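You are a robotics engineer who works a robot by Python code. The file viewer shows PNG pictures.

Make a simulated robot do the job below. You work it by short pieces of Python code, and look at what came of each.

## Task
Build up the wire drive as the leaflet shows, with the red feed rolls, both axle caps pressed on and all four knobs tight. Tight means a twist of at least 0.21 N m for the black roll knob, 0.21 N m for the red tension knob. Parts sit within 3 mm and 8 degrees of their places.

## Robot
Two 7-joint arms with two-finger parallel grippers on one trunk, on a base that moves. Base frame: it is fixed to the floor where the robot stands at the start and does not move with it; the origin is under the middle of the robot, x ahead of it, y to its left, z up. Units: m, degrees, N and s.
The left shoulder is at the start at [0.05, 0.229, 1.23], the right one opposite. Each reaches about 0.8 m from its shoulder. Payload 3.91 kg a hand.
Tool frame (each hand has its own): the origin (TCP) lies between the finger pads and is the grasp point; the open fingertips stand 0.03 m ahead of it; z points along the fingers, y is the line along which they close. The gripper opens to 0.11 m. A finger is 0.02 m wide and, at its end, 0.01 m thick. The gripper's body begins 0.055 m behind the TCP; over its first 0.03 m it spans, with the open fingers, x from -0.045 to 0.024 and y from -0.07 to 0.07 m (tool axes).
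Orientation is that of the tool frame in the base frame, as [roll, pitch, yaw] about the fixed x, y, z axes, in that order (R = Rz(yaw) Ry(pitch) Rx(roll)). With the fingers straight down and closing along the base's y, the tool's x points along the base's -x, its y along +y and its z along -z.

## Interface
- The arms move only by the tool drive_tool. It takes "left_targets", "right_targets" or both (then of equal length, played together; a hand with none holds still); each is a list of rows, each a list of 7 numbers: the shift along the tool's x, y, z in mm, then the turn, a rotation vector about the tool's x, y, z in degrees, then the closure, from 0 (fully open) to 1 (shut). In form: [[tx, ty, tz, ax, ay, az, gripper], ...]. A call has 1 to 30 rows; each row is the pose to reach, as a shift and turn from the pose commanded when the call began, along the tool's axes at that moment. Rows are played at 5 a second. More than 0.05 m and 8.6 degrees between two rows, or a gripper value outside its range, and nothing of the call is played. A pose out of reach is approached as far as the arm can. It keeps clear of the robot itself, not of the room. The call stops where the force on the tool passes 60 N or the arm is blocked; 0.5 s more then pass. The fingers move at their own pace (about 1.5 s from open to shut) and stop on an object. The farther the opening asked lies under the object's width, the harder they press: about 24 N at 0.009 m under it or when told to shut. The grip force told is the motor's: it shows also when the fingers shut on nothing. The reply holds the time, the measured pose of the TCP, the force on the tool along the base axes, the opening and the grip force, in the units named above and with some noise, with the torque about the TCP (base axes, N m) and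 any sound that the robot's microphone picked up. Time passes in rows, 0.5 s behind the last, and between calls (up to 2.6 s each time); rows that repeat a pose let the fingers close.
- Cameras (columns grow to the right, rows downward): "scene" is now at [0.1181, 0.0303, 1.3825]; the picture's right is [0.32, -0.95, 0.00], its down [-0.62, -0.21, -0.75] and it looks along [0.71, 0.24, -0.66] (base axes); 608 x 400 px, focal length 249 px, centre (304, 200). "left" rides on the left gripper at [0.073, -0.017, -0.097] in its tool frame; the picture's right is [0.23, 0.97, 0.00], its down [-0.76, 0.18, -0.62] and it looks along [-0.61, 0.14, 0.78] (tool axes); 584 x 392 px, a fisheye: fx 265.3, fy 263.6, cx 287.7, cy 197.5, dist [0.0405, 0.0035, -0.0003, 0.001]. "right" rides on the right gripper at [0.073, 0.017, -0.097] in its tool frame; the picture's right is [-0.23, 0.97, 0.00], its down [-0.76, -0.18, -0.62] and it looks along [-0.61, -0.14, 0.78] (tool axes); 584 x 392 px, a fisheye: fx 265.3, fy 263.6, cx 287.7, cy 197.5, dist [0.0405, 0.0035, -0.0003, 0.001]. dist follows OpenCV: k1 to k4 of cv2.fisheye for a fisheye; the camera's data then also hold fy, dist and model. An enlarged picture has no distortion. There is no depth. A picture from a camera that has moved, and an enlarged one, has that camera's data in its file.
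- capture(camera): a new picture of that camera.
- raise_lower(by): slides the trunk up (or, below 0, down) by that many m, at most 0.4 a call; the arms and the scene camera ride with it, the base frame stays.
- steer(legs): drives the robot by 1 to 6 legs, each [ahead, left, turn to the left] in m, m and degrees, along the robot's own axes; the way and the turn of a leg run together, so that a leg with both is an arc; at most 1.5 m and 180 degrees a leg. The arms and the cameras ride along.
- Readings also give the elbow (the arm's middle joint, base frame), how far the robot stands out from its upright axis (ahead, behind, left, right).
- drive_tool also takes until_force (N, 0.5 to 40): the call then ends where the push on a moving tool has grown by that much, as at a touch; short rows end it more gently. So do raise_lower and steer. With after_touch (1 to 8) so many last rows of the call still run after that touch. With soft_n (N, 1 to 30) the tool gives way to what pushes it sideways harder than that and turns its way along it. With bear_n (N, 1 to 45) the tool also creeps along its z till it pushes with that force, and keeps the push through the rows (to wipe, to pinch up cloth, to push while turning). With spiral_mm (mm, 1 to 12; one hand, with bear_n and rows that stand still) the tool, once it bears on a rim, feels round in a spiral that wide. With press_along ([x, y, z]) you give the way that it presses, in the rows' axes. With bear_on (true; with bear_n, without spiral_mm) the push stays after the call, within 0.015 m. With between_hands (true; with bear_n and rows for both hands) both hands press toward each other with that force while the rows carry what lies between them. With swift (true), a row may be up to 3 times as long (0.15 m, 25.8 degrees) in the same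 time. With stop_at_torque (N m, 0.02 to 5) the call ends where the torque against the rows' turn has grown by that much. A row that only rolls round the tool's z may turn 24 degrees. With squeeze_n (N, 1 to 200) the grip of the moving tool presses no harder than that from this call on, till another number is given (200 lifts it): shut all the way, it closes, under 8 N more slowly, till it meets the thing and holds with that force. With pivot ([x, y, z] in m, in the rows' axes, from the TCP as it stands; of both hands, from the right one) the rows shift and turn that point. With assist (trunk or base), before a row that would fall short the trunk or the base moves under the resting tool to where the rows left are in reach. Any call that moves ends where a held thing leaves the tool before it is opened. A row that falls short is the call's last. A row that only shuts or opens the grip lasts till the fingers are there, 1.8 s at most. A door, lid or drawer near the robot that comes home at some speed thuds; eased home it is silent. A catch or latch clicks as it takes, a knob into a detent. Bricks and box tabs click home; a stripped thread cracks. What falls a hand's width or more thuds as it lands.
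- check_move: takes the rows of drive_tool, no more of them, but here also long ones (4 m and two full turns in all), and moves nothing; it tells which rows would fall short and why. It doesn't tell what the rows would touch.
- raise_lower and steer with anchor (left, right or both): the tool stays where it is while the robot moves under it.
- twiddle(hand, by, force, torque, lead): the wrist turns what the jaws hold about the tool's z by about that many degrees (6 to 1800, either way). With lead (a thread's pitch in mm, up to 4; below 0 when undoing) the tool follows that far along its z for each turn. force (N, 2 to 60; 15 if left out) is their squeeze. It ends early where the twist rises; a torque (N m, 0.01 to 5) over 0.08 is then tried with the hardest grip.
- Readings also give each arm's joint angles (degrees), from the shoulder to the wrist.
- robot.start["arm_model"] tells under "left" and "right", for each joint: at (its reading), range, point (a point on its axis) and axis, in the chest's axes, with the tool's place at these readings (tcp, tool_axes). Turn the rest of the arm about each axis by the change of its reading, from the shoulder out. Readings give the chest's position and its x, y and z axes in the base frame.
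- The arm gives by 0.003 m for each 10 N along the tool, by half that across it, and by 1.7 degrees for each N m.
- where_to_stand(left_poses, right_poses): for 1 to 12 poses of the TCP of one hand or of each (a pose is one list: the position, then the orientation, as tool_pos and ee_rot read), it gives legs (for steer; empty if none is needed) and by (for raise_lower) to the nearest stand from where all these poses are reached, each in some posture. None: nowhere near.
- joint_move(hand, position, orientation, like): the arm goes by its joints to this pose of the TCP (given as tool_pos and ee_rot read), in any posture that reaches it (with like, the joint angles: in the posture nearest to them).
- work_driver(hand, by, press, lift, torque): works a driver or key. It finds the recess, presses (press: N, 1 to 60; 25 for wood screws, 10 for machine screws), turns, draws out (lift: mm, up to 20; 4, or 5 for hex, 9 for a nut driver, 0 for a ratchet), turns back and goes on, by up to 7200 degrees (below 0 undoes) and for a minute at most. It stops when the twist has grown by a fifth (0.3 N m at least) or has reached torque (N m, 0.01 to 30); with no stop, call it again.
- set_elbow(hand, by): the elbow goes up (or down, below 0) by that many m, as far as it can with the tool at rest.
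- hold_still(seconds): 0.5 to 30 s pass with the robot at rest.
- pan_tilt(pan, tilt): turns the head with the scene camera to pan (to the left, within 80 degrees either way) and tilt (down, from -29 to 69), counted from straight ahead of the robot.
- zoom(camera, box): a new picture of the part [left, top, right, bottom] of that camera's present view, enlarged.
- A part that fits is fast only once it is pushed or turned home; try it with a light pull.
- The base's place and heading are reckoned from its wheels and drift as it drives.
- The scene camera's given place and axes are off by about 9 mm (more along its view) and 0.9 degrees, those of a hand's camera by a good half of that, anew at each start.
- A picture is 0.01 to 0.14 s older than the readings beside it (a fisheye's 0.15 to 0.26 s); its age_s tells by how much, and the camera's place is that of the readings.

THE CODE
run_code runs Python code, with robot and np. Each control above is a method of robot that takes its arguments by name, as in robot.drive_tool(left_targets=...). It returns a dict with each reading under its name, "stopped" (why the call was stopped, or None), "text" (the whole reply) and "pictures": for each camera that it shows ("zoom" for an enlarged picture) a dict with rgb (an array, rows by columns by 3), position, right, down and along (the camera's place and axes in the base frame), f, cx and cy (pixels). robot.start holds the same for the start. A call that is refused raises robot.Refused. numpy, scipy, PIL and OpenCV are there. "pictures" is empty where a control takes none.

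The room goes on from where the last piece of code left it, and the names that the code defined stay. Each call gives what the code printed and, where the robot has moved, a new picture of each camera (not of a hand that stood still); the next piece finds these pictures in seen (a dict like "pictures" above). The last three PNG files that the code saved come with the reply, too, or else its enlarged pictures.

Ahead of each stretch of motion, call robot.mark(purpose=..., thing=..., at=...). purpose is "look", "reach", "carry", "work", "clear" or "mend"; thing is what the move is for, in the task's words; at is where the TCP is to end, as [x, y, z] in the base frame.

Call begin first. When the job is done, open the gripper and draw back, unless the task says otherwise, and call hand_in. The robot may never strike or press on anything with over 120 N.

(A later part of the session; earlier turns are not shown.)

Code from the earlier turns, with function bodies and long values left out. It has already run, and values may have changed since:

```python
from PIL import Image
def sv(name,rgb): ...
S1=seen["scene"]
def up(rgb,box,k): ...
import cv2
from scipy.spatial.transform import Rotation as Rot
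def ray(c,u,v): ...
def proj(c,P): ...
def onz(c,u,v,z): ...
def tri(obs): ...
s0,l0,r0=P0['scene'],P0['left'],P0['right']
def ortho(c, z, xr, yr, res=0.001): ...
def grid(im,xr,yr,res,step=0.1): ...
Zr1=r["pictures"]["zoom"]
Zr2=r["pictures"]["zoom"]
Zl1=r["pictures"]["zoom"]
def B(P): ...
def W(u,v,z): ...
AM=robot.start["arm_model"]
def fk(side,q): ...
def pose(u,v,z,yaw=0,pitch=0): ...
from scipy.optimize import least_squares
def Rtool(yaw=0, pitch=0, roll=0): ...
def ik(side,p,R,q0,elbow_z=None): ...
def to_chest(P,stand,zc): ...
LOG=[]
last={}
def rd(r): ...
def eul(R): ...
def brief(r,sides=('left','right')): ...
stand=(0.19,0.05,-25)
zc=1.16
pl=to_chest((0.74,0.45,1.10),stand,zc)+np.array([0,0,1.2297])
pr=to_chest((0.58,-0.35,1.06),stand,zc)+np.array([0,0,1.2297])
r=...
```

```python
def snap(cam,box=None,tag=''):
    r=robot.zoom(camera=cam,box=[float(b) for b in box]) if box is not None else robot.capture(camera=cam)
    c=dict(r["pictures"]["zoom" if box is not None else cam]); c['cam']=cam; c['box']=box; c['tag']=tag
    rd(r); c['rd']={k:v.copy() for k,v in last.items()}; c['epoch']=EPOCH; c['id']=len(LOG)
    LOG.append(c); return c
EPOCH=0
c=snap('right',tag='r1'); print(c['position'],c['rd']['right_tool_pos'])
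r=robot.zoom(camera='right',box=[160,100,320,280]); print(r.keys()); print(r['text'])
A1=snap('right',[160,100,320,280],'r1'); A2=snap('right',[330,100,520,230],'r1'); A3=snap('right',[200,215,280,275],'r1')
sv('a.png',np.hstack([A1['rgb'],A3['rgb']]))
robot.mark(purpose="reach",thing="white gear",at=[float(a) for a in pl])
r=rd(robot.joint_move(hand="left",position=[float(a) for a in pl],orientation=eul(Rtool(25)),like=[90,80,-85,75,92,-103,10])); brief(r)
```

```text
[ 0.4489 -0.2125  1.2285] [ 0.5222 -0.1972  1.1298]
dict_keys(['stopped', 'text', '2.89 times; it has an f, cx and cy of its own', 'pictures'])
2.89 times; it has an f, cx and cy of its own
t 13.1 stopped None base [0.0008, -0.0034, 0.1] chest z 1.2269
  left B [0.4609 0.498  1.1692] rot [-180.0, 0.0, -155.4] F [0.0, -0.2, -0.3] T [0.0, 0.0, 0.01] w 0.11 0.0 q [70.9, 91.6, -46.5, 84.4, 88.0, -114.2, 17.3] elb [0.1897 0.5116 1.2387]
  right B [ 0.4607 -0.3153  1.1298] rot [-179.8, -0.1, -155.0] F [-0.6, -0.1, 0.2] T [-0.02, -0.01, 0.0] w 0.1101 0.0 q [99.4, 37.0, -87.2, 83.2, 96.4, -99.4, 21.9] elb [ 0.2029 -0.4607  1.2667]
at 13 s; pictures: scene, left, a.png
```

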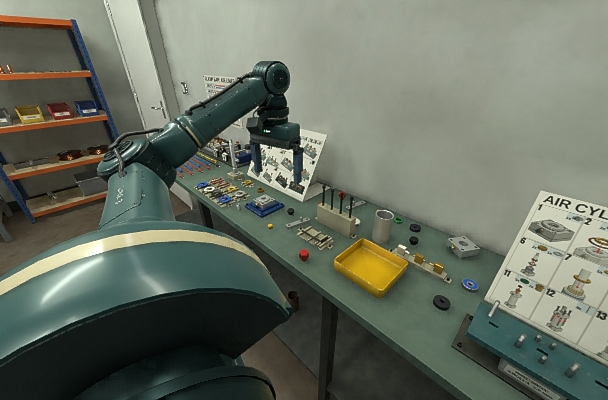

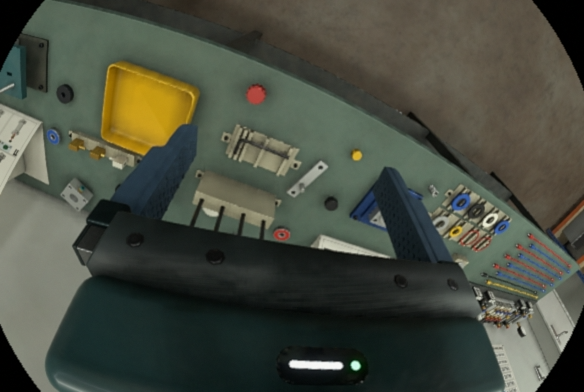

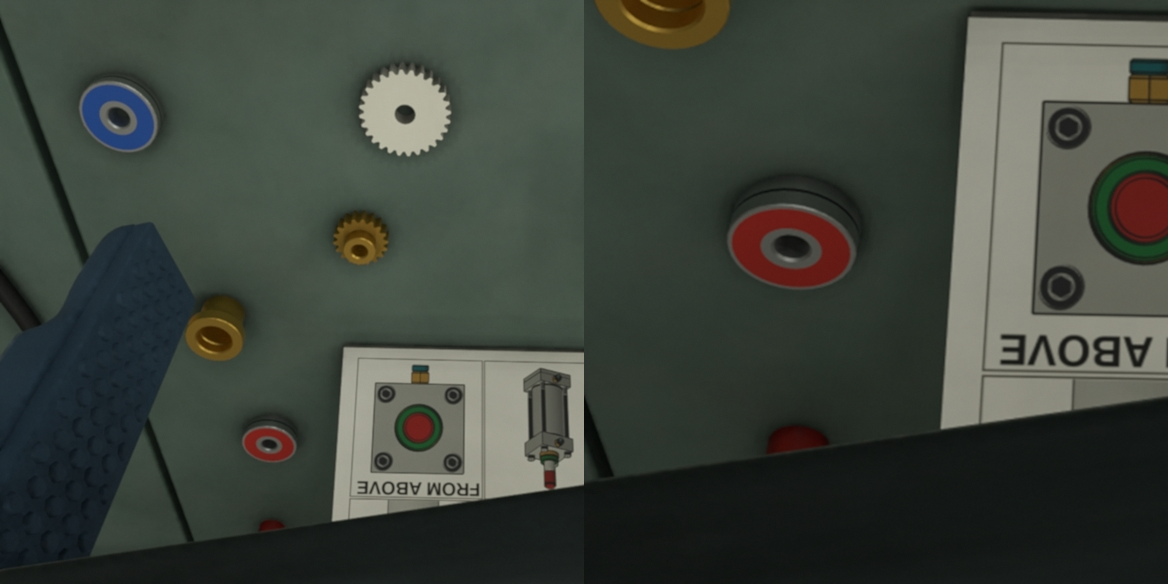

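```python
L1=snap('left',tag='l1'); R1=snap('right',tag='r1'); S2=snap('scene',tag='s2')
L1a=snap('left',[190,70,380,250],'l1'); L1b=snap('left',[30,50,200,220],'l1'); L1c=snap('left',[320,130,480,260],'l1')
S2a=snap('scene',[300,175,430,260],'s2'); S2b=snap('scene',[390,215,510,320],'s2'); S2c=snap('scene',[450,285,608,400],'s2');S2d=snap('scene',[215,175,335,270],'s2')
sv('a.png',np.hstack([L1a['rgb'],L1b['rgb']]))
sv('b.png',np.vstack([np.hstack([S2a['rgb'],S2b['rgb']]),np.hstack([S2c['rgb'],S2d['rgb']])]))
print(L1['position'],last['left_tool_pos'],R1['position'],last['right_tool_pos'])
```

```text
[0.2715 0.5478 1.2665] [0.3298 0.593  1.1692] [ 0.4489 -0.2127  1.2285] [ 0.5223 -0.1972  1.1298]
at 13 s; pictures: a.png, b.png
```

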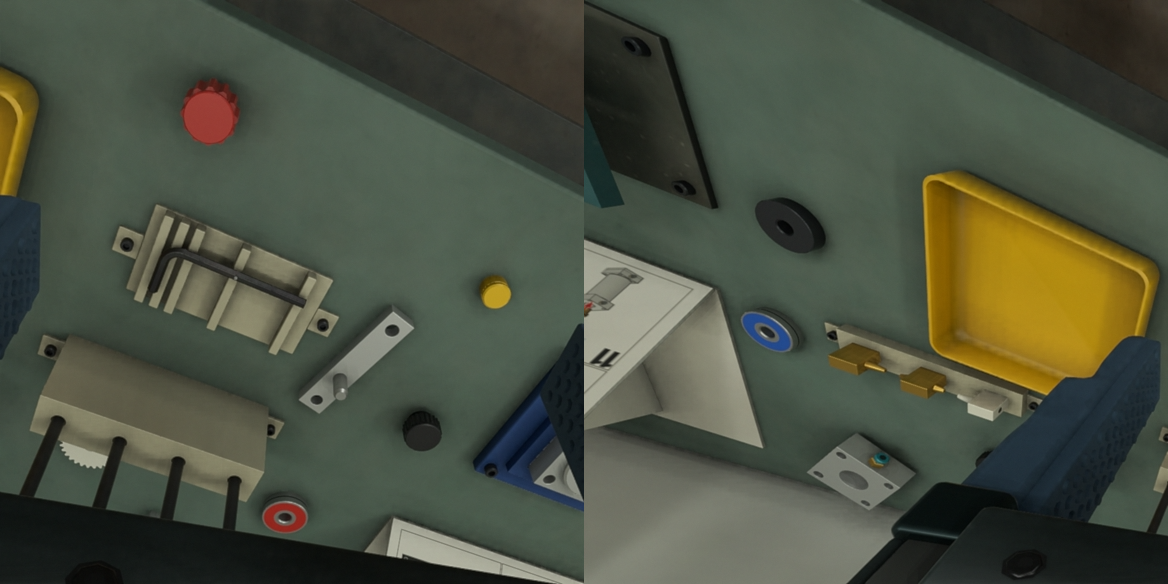

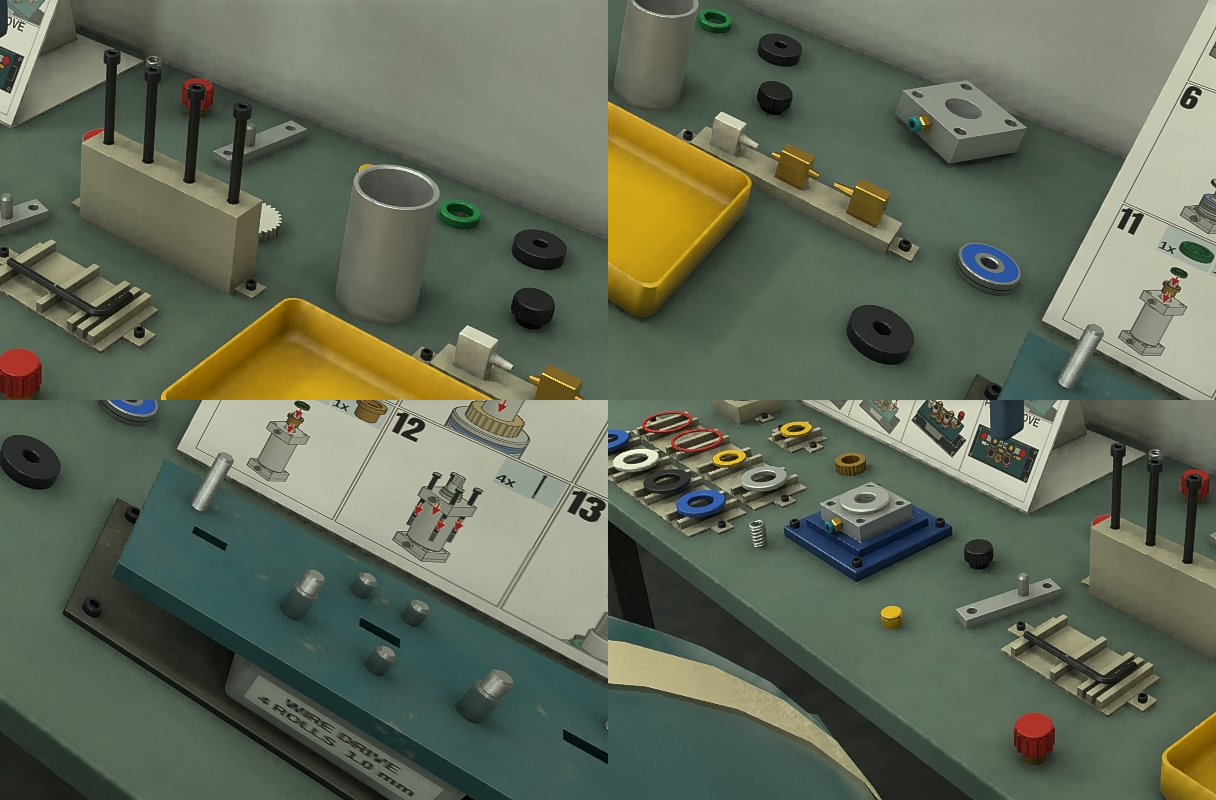

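```python
def leg_to(u,v,h):
    x,y,th=last['robot x, y, heading']; T=W(u,v,0); dth=13.7+h-th
    d=Rot.from_euler('z',-th-dth/2,degrees=True).apply([T[0]-x,T[1]-y,0]); a=np.radians(dth)/2
    k=a/np.sin(a) if abs(a)>1e-6 else 1
    return [float(d[0]*k),float(d[1]*k),float(dth)]
def fl(a): return [float(x) for x in a]
lg=leg_to(0.19,0.05,-25); print(lg)
robot.mark(purpose="reach",thing="white gears and brass pinion",at=fl(W(0.58,-0.35,1.06)))
r=rd(robot.steer(legs=[lg])); brief(r); EPOCH=1
r=rd(robot.raise_lower(by=float(1.16-last['chest position'][2])))
r=rd(robot.pan_tilt(pan=8,tilt=45)); brief(r); print(r['stands out'])
```

```text
[0.16193547834641694, 0.11348058302653578, -11.4]
t 15.2 stopped None base [0.1716, 0.095, -11.8] chest z 1.226
  left B [0.7445 0.4489 1.1698] rot [179.9, -0.1, -166.9] F [-0.6, -0.7, 0.8] T [0.04, -0.03, -0.02] w 0.11 0.0 q [70.9, 91.4, -46.4, 84.1, 87.8, -114.4, 17.4] elb [0.4779 0.5151 1.2362]
  right B [ 0.5778 -0.3486  1.1302] rot [-179.8, -0.1, -166.8] F [-0.8, -0.6, 0.1] T [0.01, 0.02, 0.0] w 0.1101 0.0 q [99.4, 37.0, -87.2, 83.2, 96.4, -99.4, 21.9] elb [ 0.2952 -0.4382  1.2686]
t 18.1 stopped None base [0.1719, 0.0952, -11.8] chest z 1.1587
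  left B [0.7444 0.4506 1.1034] rot [179.9, 0.0, -166.9] F [-0.4, 0.5, 0.1] T [0.0, 0.04, 0.02] w 0.11 0.1 q [70.1, 91.3, -45.6, 84.1, 87.8, -114.5, 17.4] elb [0.4777 0.511  1.1698]
  right B [ 0.5776 -0.3498  1.0638] rot [-179.8, -0.1, -166.8] F [-1.1, -0.2, -1.5] T [0.02, -0.01, -0.02] w 0.1101 0.1 q [99.4, 37.0, -87.1, 83.2, 96.4, -99.4, 21.9] elb [ 0.2951 -0.4374  1.2033]
[0.57, 0.295, 0.663, 0.464]
at 18 s; pictures: scene, right, left
```

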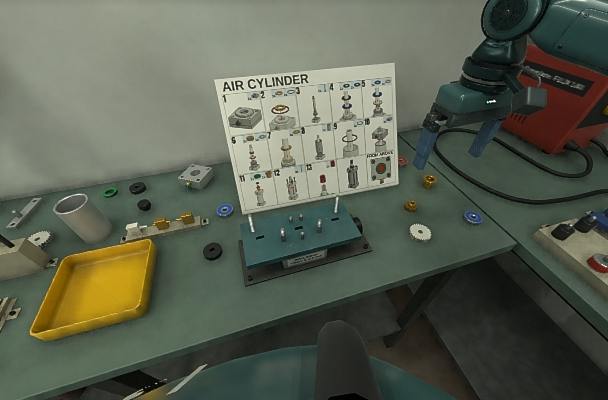

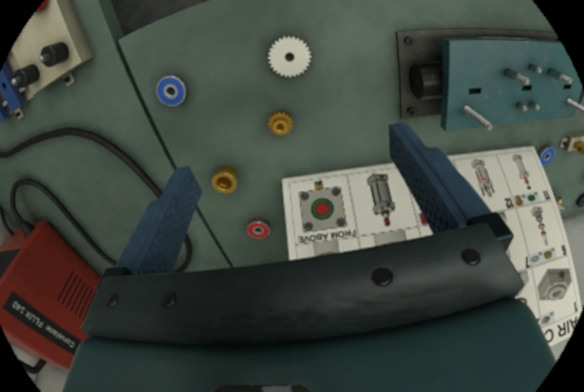

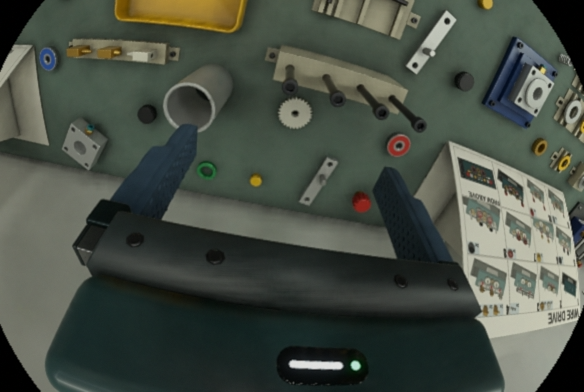

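```python
S3=snap('scene',tag='s3'); R2=snap('right',tag='r2'); L2=snap('left',tag='l2')
S3a=snap('scene',[230,190,380,290],'s3'); S3b=snap('scene',[380,150,500,250],'s3'); S3c=snap('scene',[100,160,250,270],'s3'); S3d=snap('scene',[0,175,130,290],'s3')
S3e=snap('scene',[240,192,320,250],'s3'); S3f=snap('scene',[285,190,365,248],'s3'); S3g=snap('scene',[205,55,410,215],'s3')
R2a=snap('right',[390,15,584,150],'r2'); R2b=snap('right',[200,25,340,160],'r2'); R2c=snap('right',[200,150,400,260],'r2')
L2a=snap('left',[240,20,440,200],'l2'); L2b=snap('left',[30,20,240,190],'l2'); L2c=snap('left',[440,130,584,330],'l2')
L2d=snap('left',[450,150,540,240],'l2');L2e=snap('left',[470,220,560,310],'l2');L2f=snap('left',[510,190,584,300],'l2')
sv('a.png',np.vstack([np.hstack([S3a['rgb'],S3b['rgb']]),np.hstack([S3e['rgb'],S3f['rgb']])]))
sv('b.png',np.vstack([np.hstack([R2a['rgb'],R2b['rgb']]),np.hstack([L2a['rgb'],L2b['rgb']])]))
sv('c.png',np.vstack([np.hstack([L2c['rgb'][::-1,::-1],L2d['rgb'][::-1,::-1]]),np.hstack([L2e['rgb'][::-1,::-1],L2f['rgb'][::-1,::-1]])]))
```

```text
at 18 s; pictures: a.png, b.png, c.png
```

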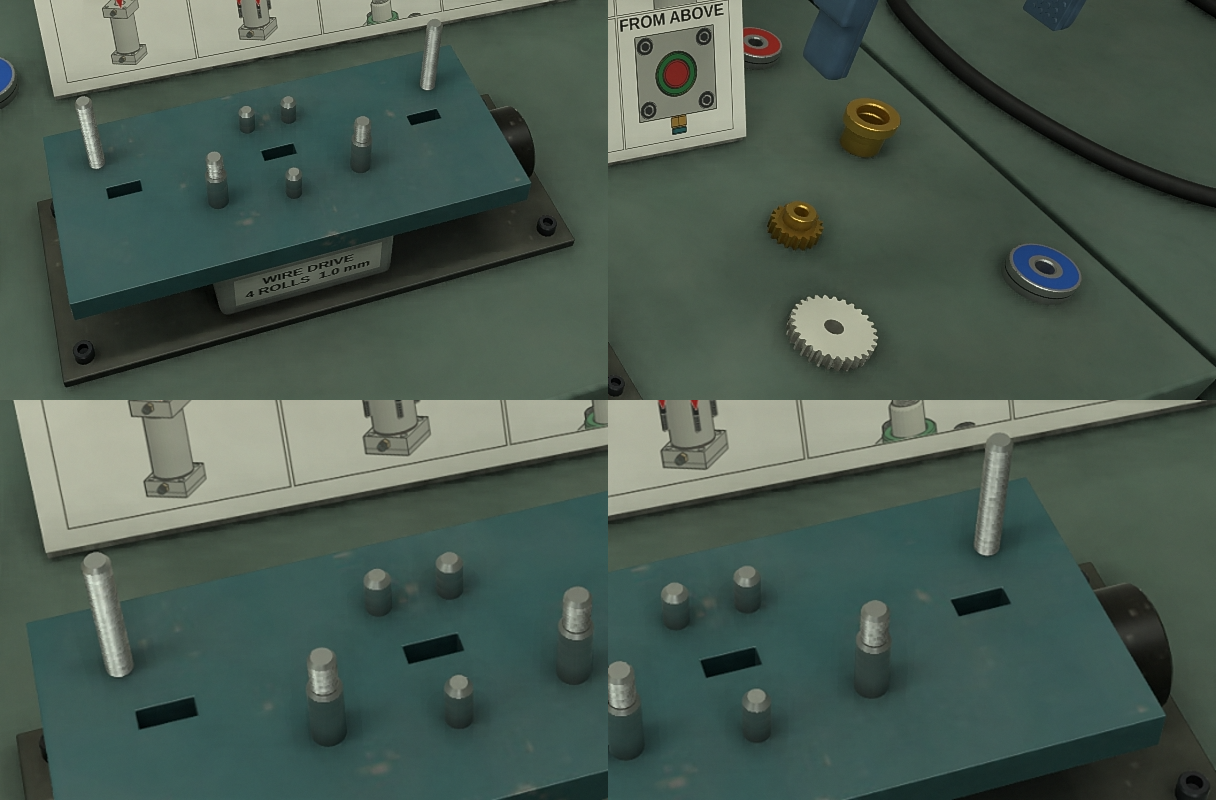

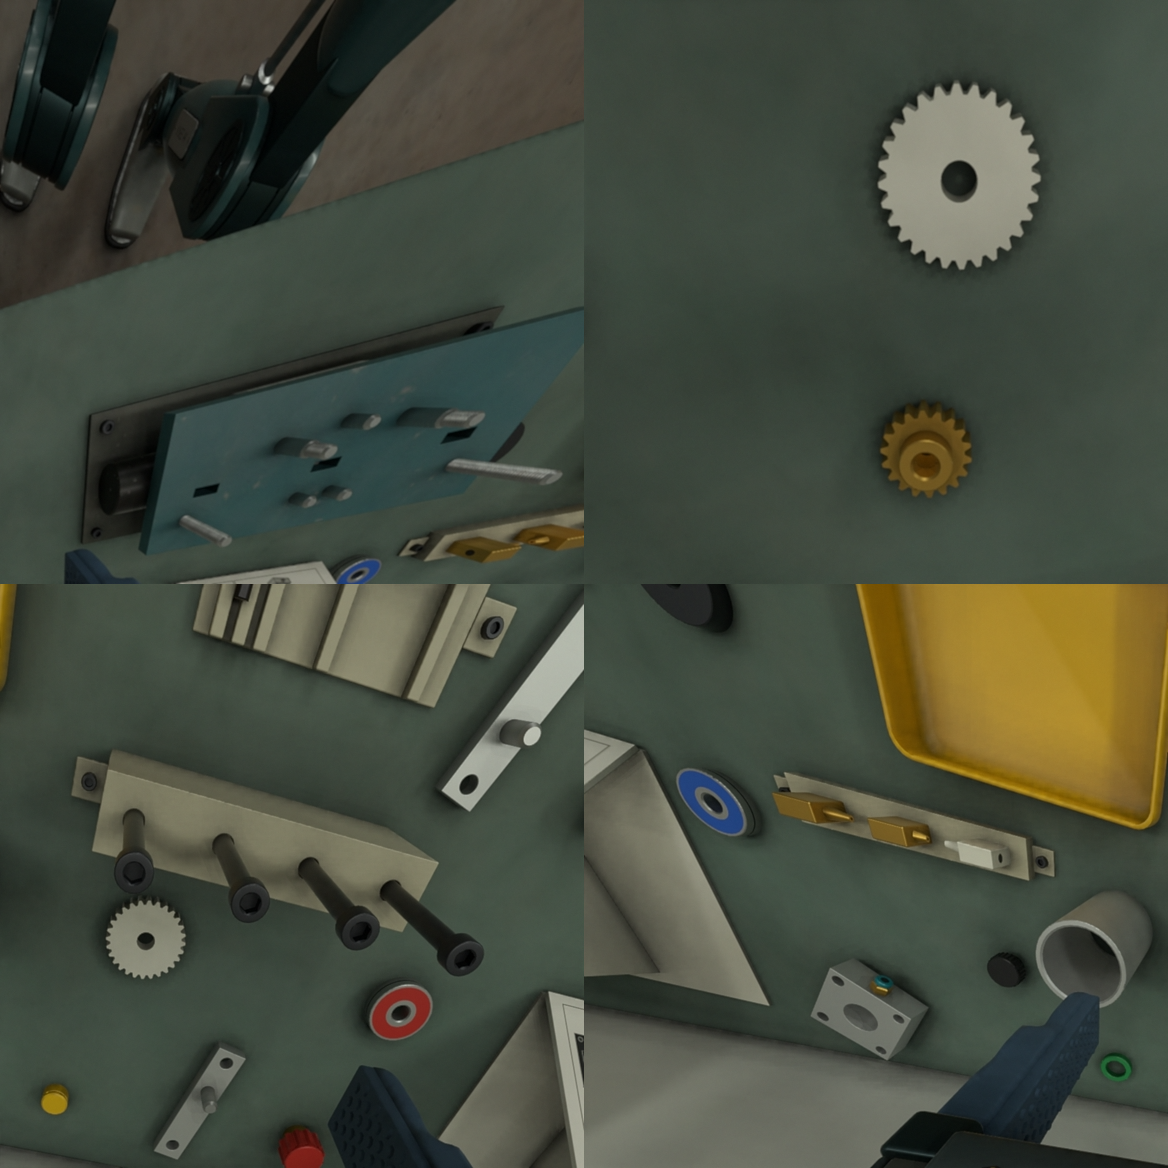

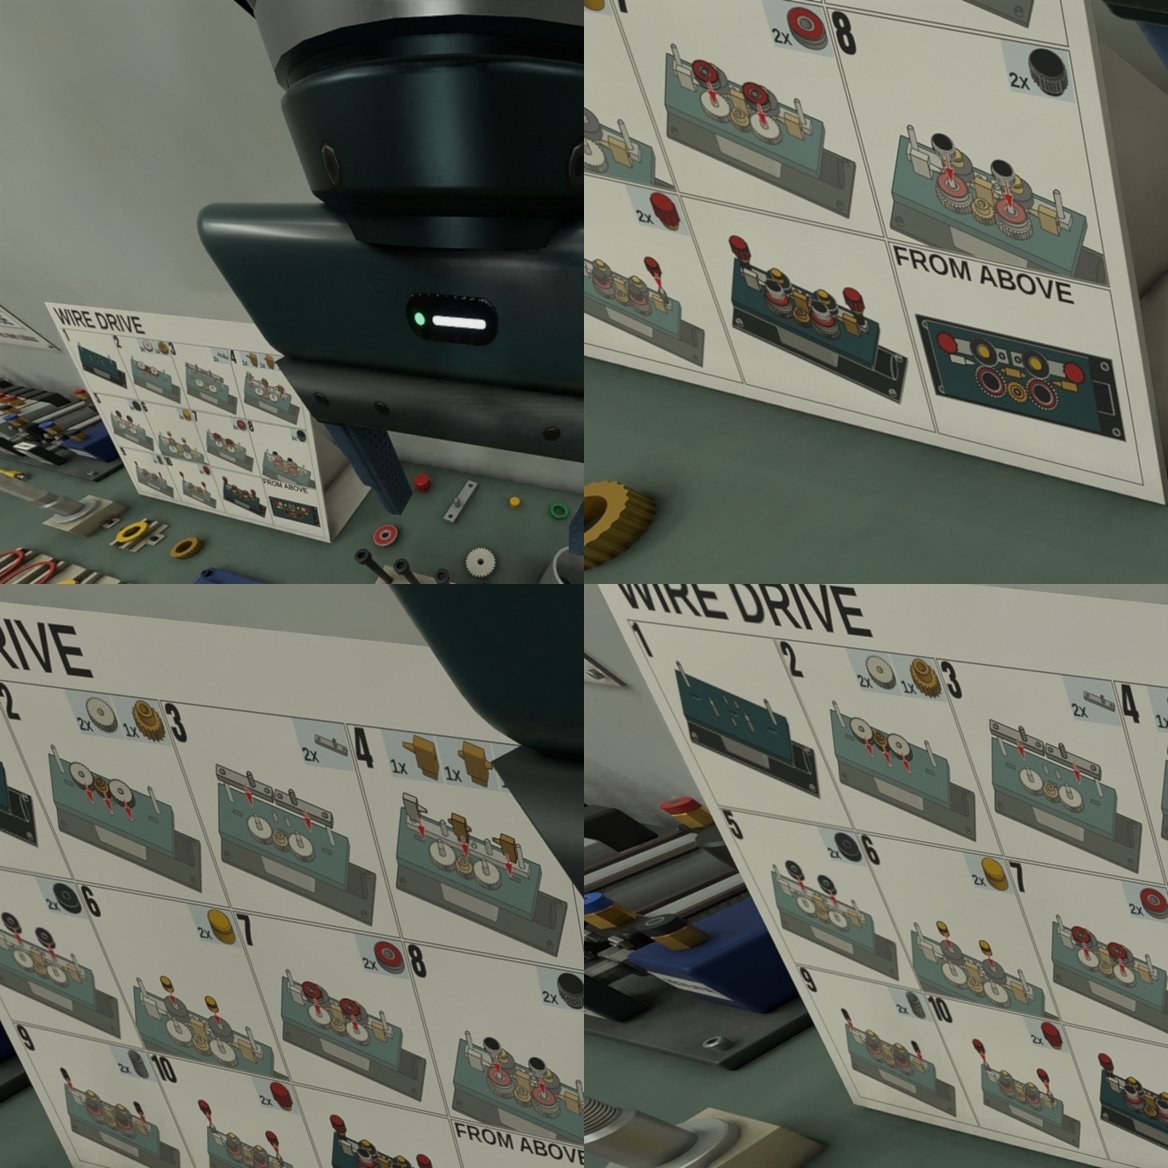

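```python
def zoom_at(cam,full,zc,u,v,half,tag=''):
    o,d=ray(zc,u,v); p=proj(full,o+d)
    return snap(cam,[p[0]-half,p[1]-half,p[0]+half,p[1]+half],tag)
a=zoom_at('left',L2,L2e,584-480,584-270,14); b=zoom_at('left',L2,L2e,584-290,584-240,14); c=zoom_at('left',L2,L2d,584-435,584-375,16); d=zoom_at('left',L2,L2e,584-120,584-200,14)
e=zoom_at('left',L2,L2d,584-220,584-320,16); f=zoom_at('left',L2,L2d,584-400,584-180,18)
print(a['f'])
F=lambda c:c['rgb'][::-1,::-1]
sv('a.png',np.vstack([np.hstack([F(d),F(b)]),np.hstack([F(a),F(c)])]))
sv('b.png',np.hstack([F(e),F(f)]))
```

```text
2178.6
at 18 s; pictures: a.png, b.png
```

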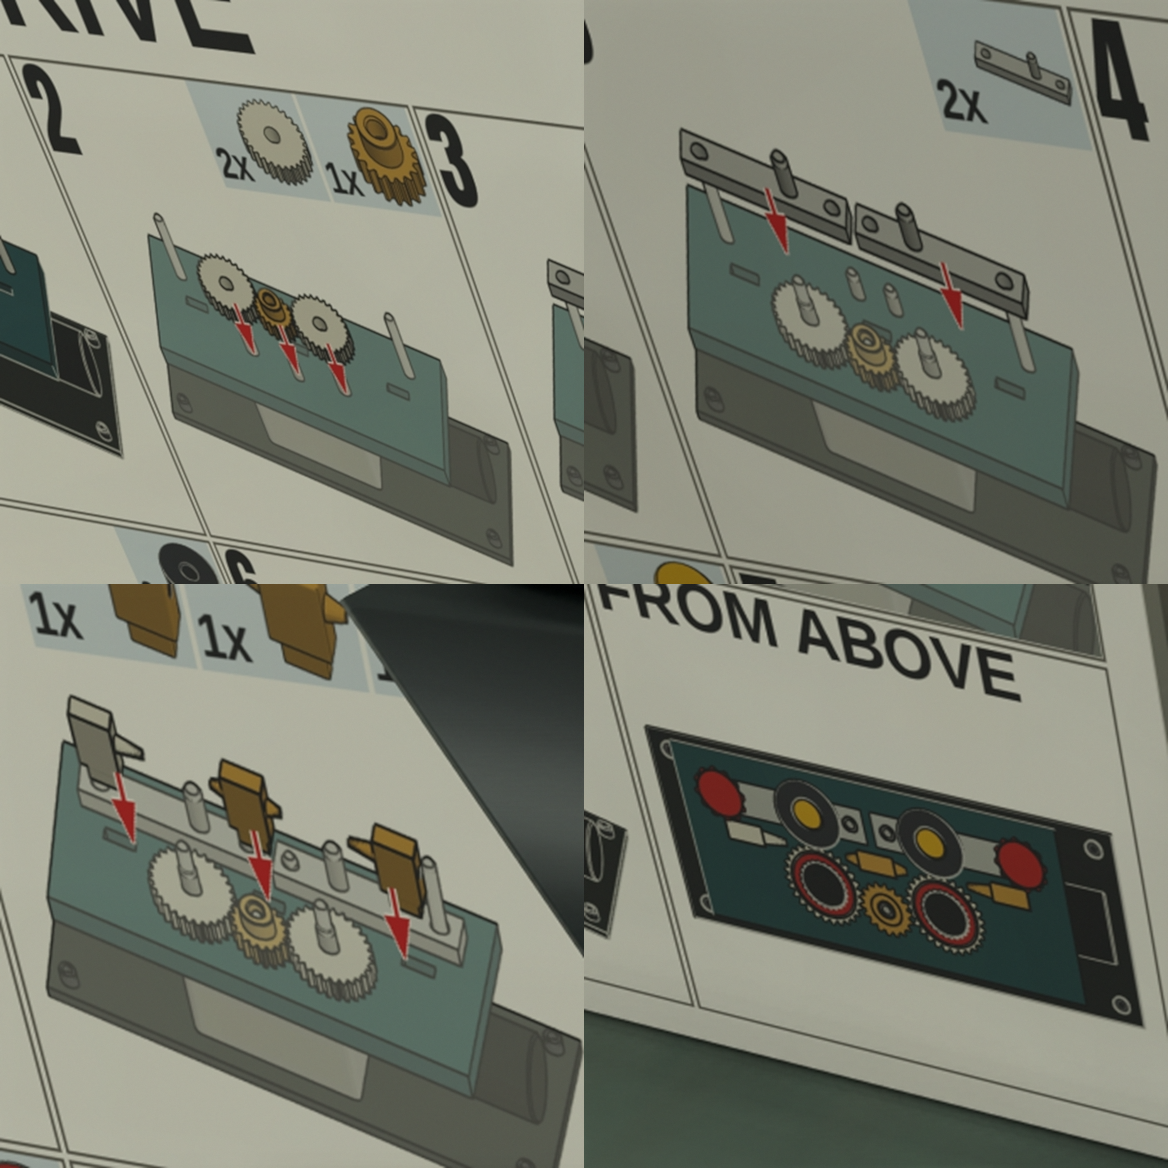

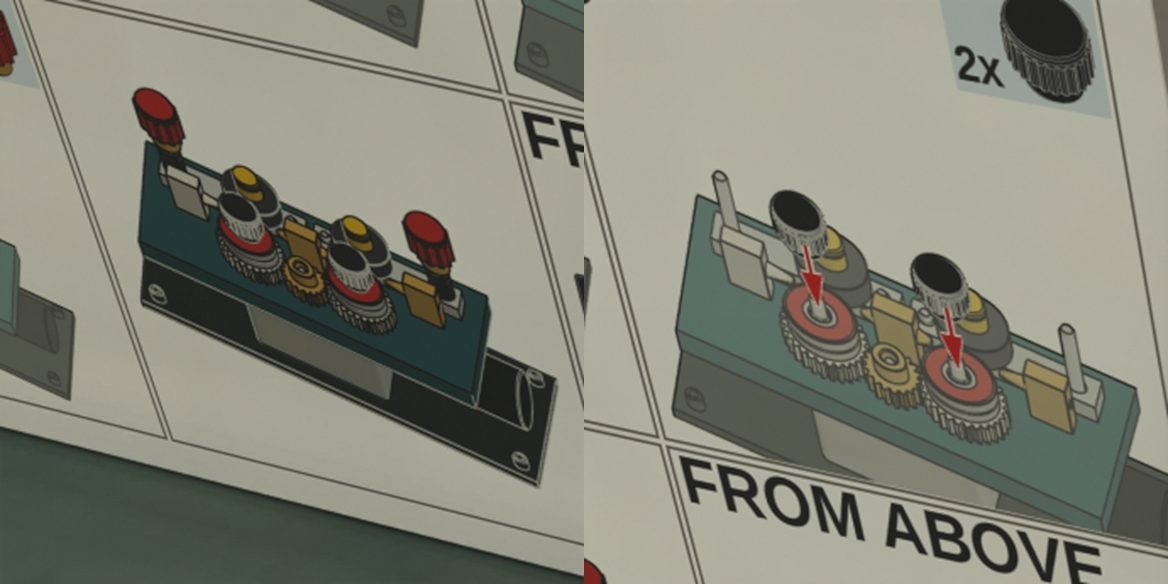

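```python
OBS={}
def ob(name,c,u,v): OBS.setdefault(name,{})[c['id']]=(float(u),float(v))
for n,u,v in [('oL',96,159),('gL',321,254),('gR',577,193),('pin',459,281),('pL',377,175),('pR',449,158)]: ob(n,S3e,u,v)
for n,u,v in [('oR',391,38),('gR',266,206),('pin',148,294),('pL',66,188),('pR',139,171),('cBR',419,78),('cFR',557,316)]: ob(n,S3f,u,v)
for n,u,v in [('cBL',44,137),('cFL',74,304),('cFR',530,182),('cBR',450,46),('sFL',84,349),('sFR',547,224)]: ob(n,S3a,u,v)
for n,u,v in [('oR',226,541),('pR',311,501),('pL',346,494),('gR',331,452),('pin',374,421),('gL',477,419),('oL',553,477),('cFR',175,414),('cBR',148,554),('sFR',108,428)]: ob(n,R2a,u,v)
ob('gear1',S3b,225.5,327); ob('pinion',S3b,193,210); ob('gear1',R2b,375.5,181.5); ob('pinion',R2b,341.5,466)
ob('gear1',A1,404.5,114); ob('pinion',A1,359,250); ob('gear1',Zr1|{'id':-1},366.5,129) if False else None
for n,o in OBS.items():
    ls=[(LOG[i],u,v) for i,(u,v) in o.items() if LOG[i]['epoch']==1]
    if len(set(c['cam'] for c,_,_ in ls))>1:
        P,e=tri(ls); print(n,B(P),np.round(np.array(e)*1000,1))
sv('a.png',np.hstack([A2['rgb'],R2c['rgb']])); sv('b.png',np.vstack([np.hstack([S3c['rgb'],S3d['rgb']]),np.hstack([S3g['rgb'],S2c['rgb']])]))
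```

```text
oL [0.6257 0.0173 0.9588] [0.8 0.8]
gL [ 0.5849 -0.0342  0.9469] [1.1 1.1]
gR [ 0.5849 -0.106   0.9465] [0.8 1.1 1.9]
pin [ 0.5788 -0.0703  0.9289] [1.  1.3 2.2]
pL [ 0.6253 -0.0596  0.9259] [0.8 1.1 1.9]
pR [ 0.625  -0.0817  0.9259] [1.  1.2 2.1]
oR [ 0.6248 -0.159   0.9573] [1.7 1.7]
cBR [ 0.6482 -0.1829  0.9116] [1.  0.8 1.8]
cFR [ 0.5491 -0.1823  0.9119] [1.1 1.8 3. ]
sFR [ 0.5537 -0.2041  0.8605] [1.8 1.8]
gear1 [ 0.5505 -0.3399  0.8598] [2.9 2.9]
pinion [ 0.6294 -0.3706  0.8665] [3.1 3.1]
at 18 s; pictures: a.png, b.png
```

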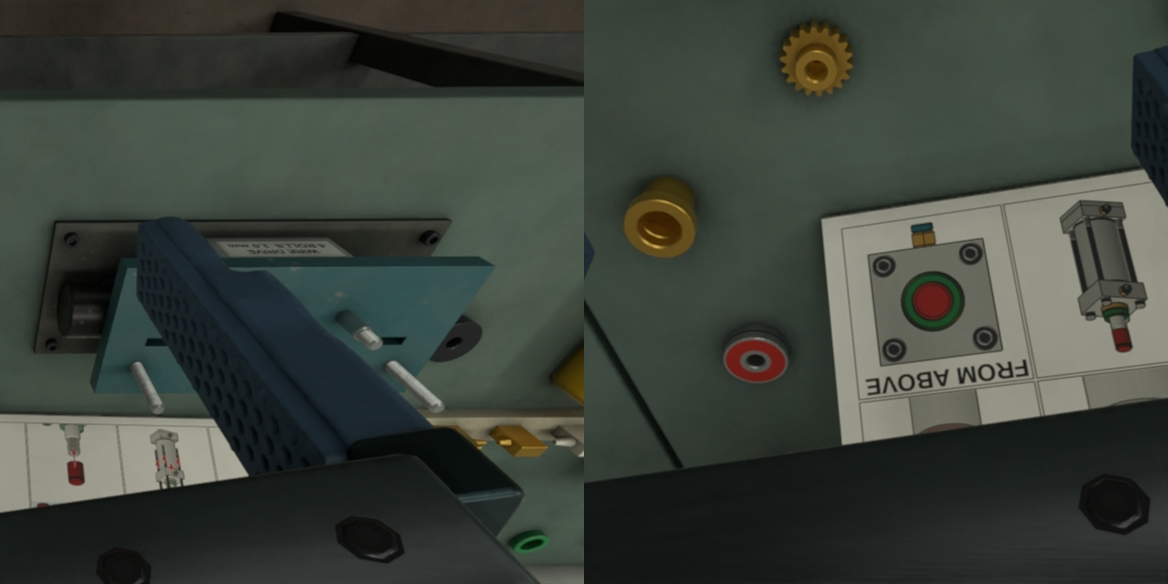

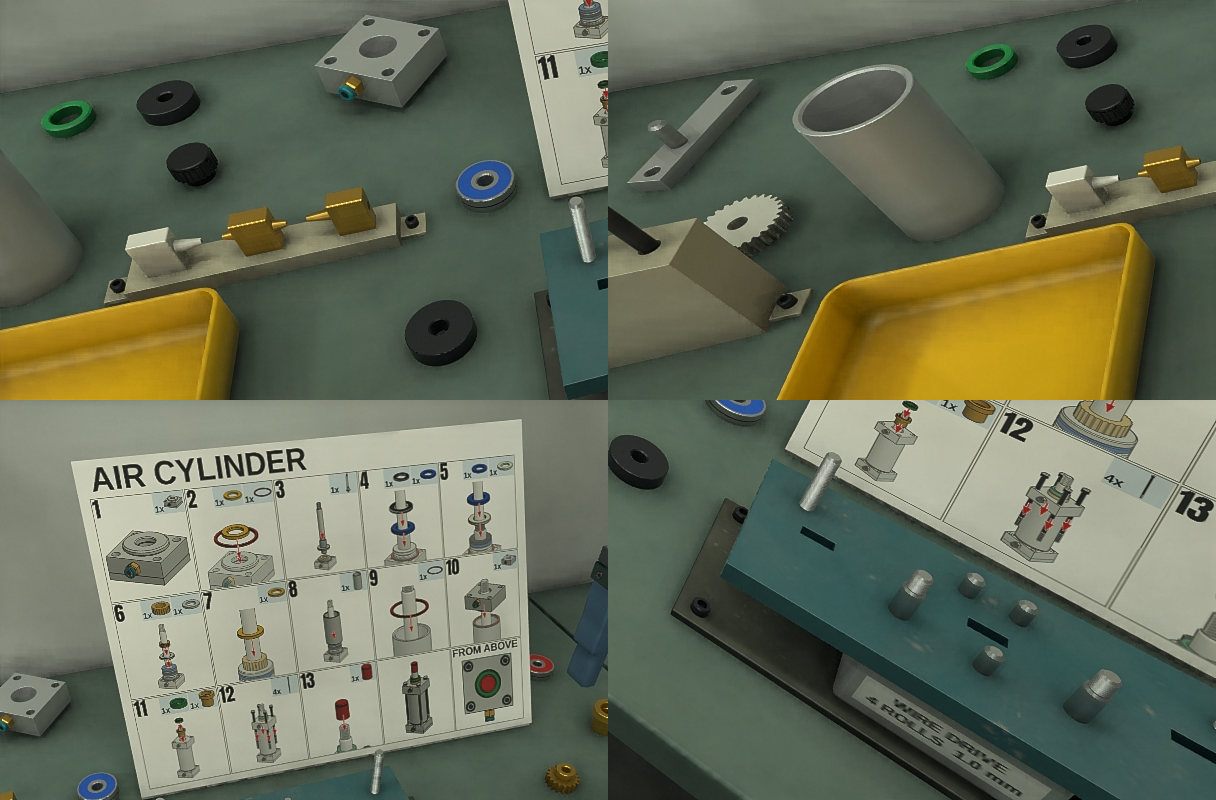

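```python
FR1=snap('right',[135,150,235,250],'fing'); FR2=snap('right',[370,105,470,205],'fing')
FL1=snap('left',[115,105,215,205],'fing'); FL2=snap('left',[350,150,450,250],'fing')
def br(c,g=0.6): return (255*(c['rgb']/255.)**g).astype(np.uint8)
def toolframe(c):
    s=c['cam']; return c['rd'][s+'_tool_pos'],Rot.from_euler('xyz',c['rd'][s+'_ee_rot'],degrees=True).as_matrix()
def draw(im,c,pts,col=(255,0,0),closed=False):
    uv=proj(c,np.array(pts)); cv2.polylines(im,[np.round(uv*16).astype(np.int32)],closed,col,1,cv2.LINE_AA,4)
ims=[]
for c in (FR1,FR2,FL1,FL2):
    im=br(c).copy(); t,R=toolframe(c)
    for sg in (-1,1):
        draw(im,c,[t+R@np.array(p) for p in [(-0.01,sg*0.055,-0.01),(-0.01,sg*0.055,0.03),(0.01,sg*0.055,0.03),(0.01,sg*0.055,-0.01)]])
        draw(im,c,[t+R@np.array(p) for p in [(0.01,sg*0.055,0.03),(0.01,sg*0.065,0.03),(0.01,sg*0.065,-0.01)]])
    ims.append(im)
sv('a.png',np.vstack([np.hstack(ims[:2]),np.hstack(ims[2:])]))
```

```text
at 18 s; pictures: a.png
```

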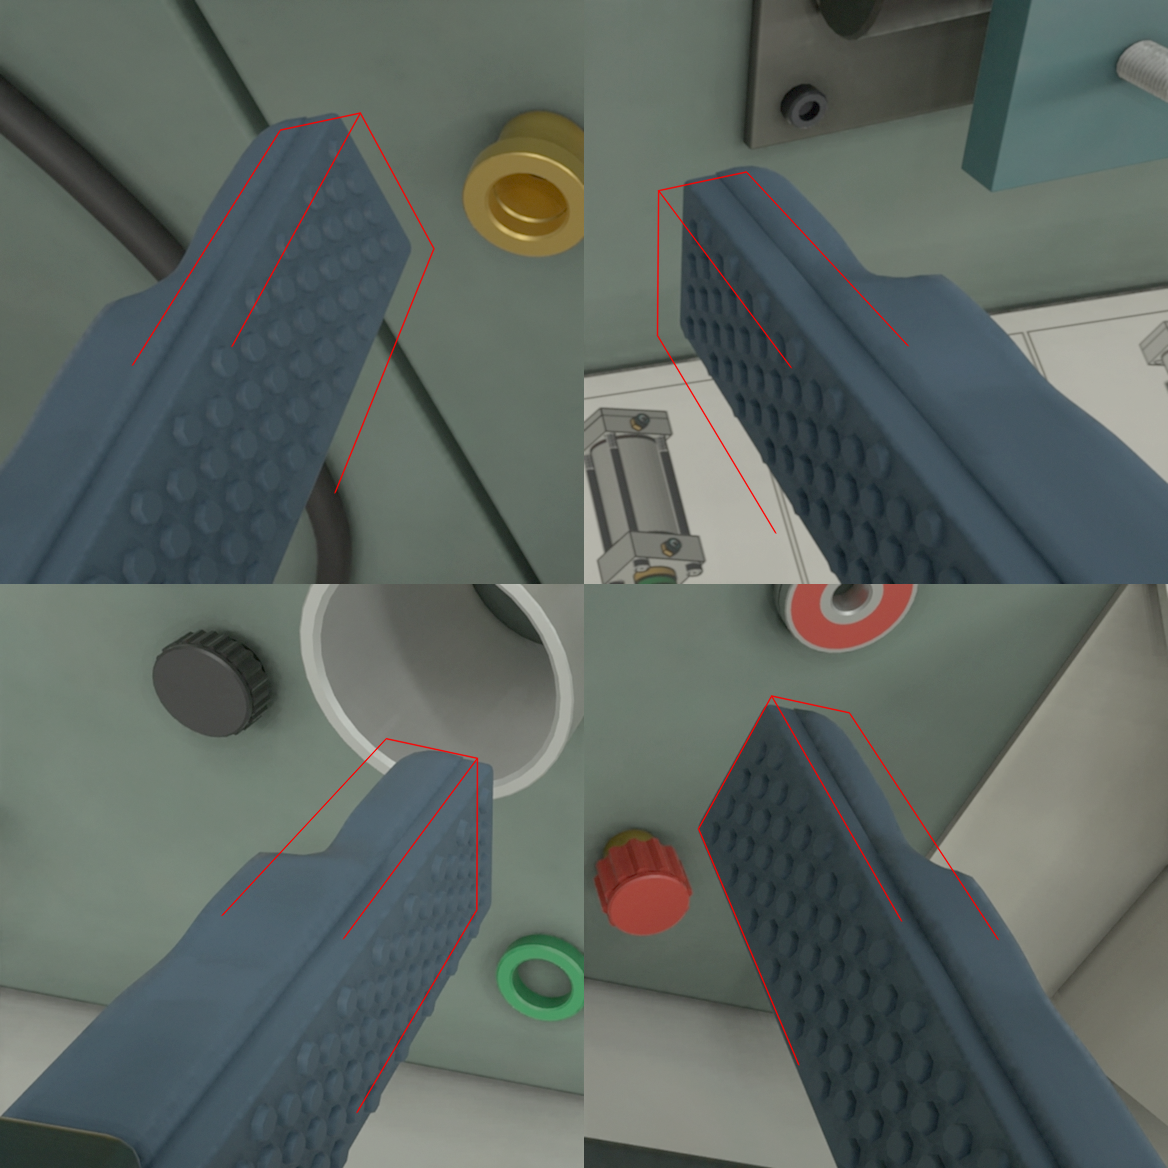

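```python
S3h=snap('scene',[400,0,580,180],'s3')
def enl(c,u,v,h=30,k=5,g=0.7):
    im=Image.fromarray(br(c,g)).crop((int(u-h),int(v-h),int(u+h),int(v+h))).resize((2*h*k,2*h*k),Image.BICUBIC); return np.array(im)
L2g=snap('left',[170,130,400,240],'l2')
sv('a.png',np.array(Image.fromarray(br(S3h,0.7)).resize((1216,800),Image.BICUBIC)))
sv('b.png',np.vstack([np.hstack([br(L2g,0.8),br(L1c,0.8)]),np.hstack([br(Zr2,0.8),br(Zl1,0.8)])]))
```

```text
at 18 s; pictures: a.png, b.png
```

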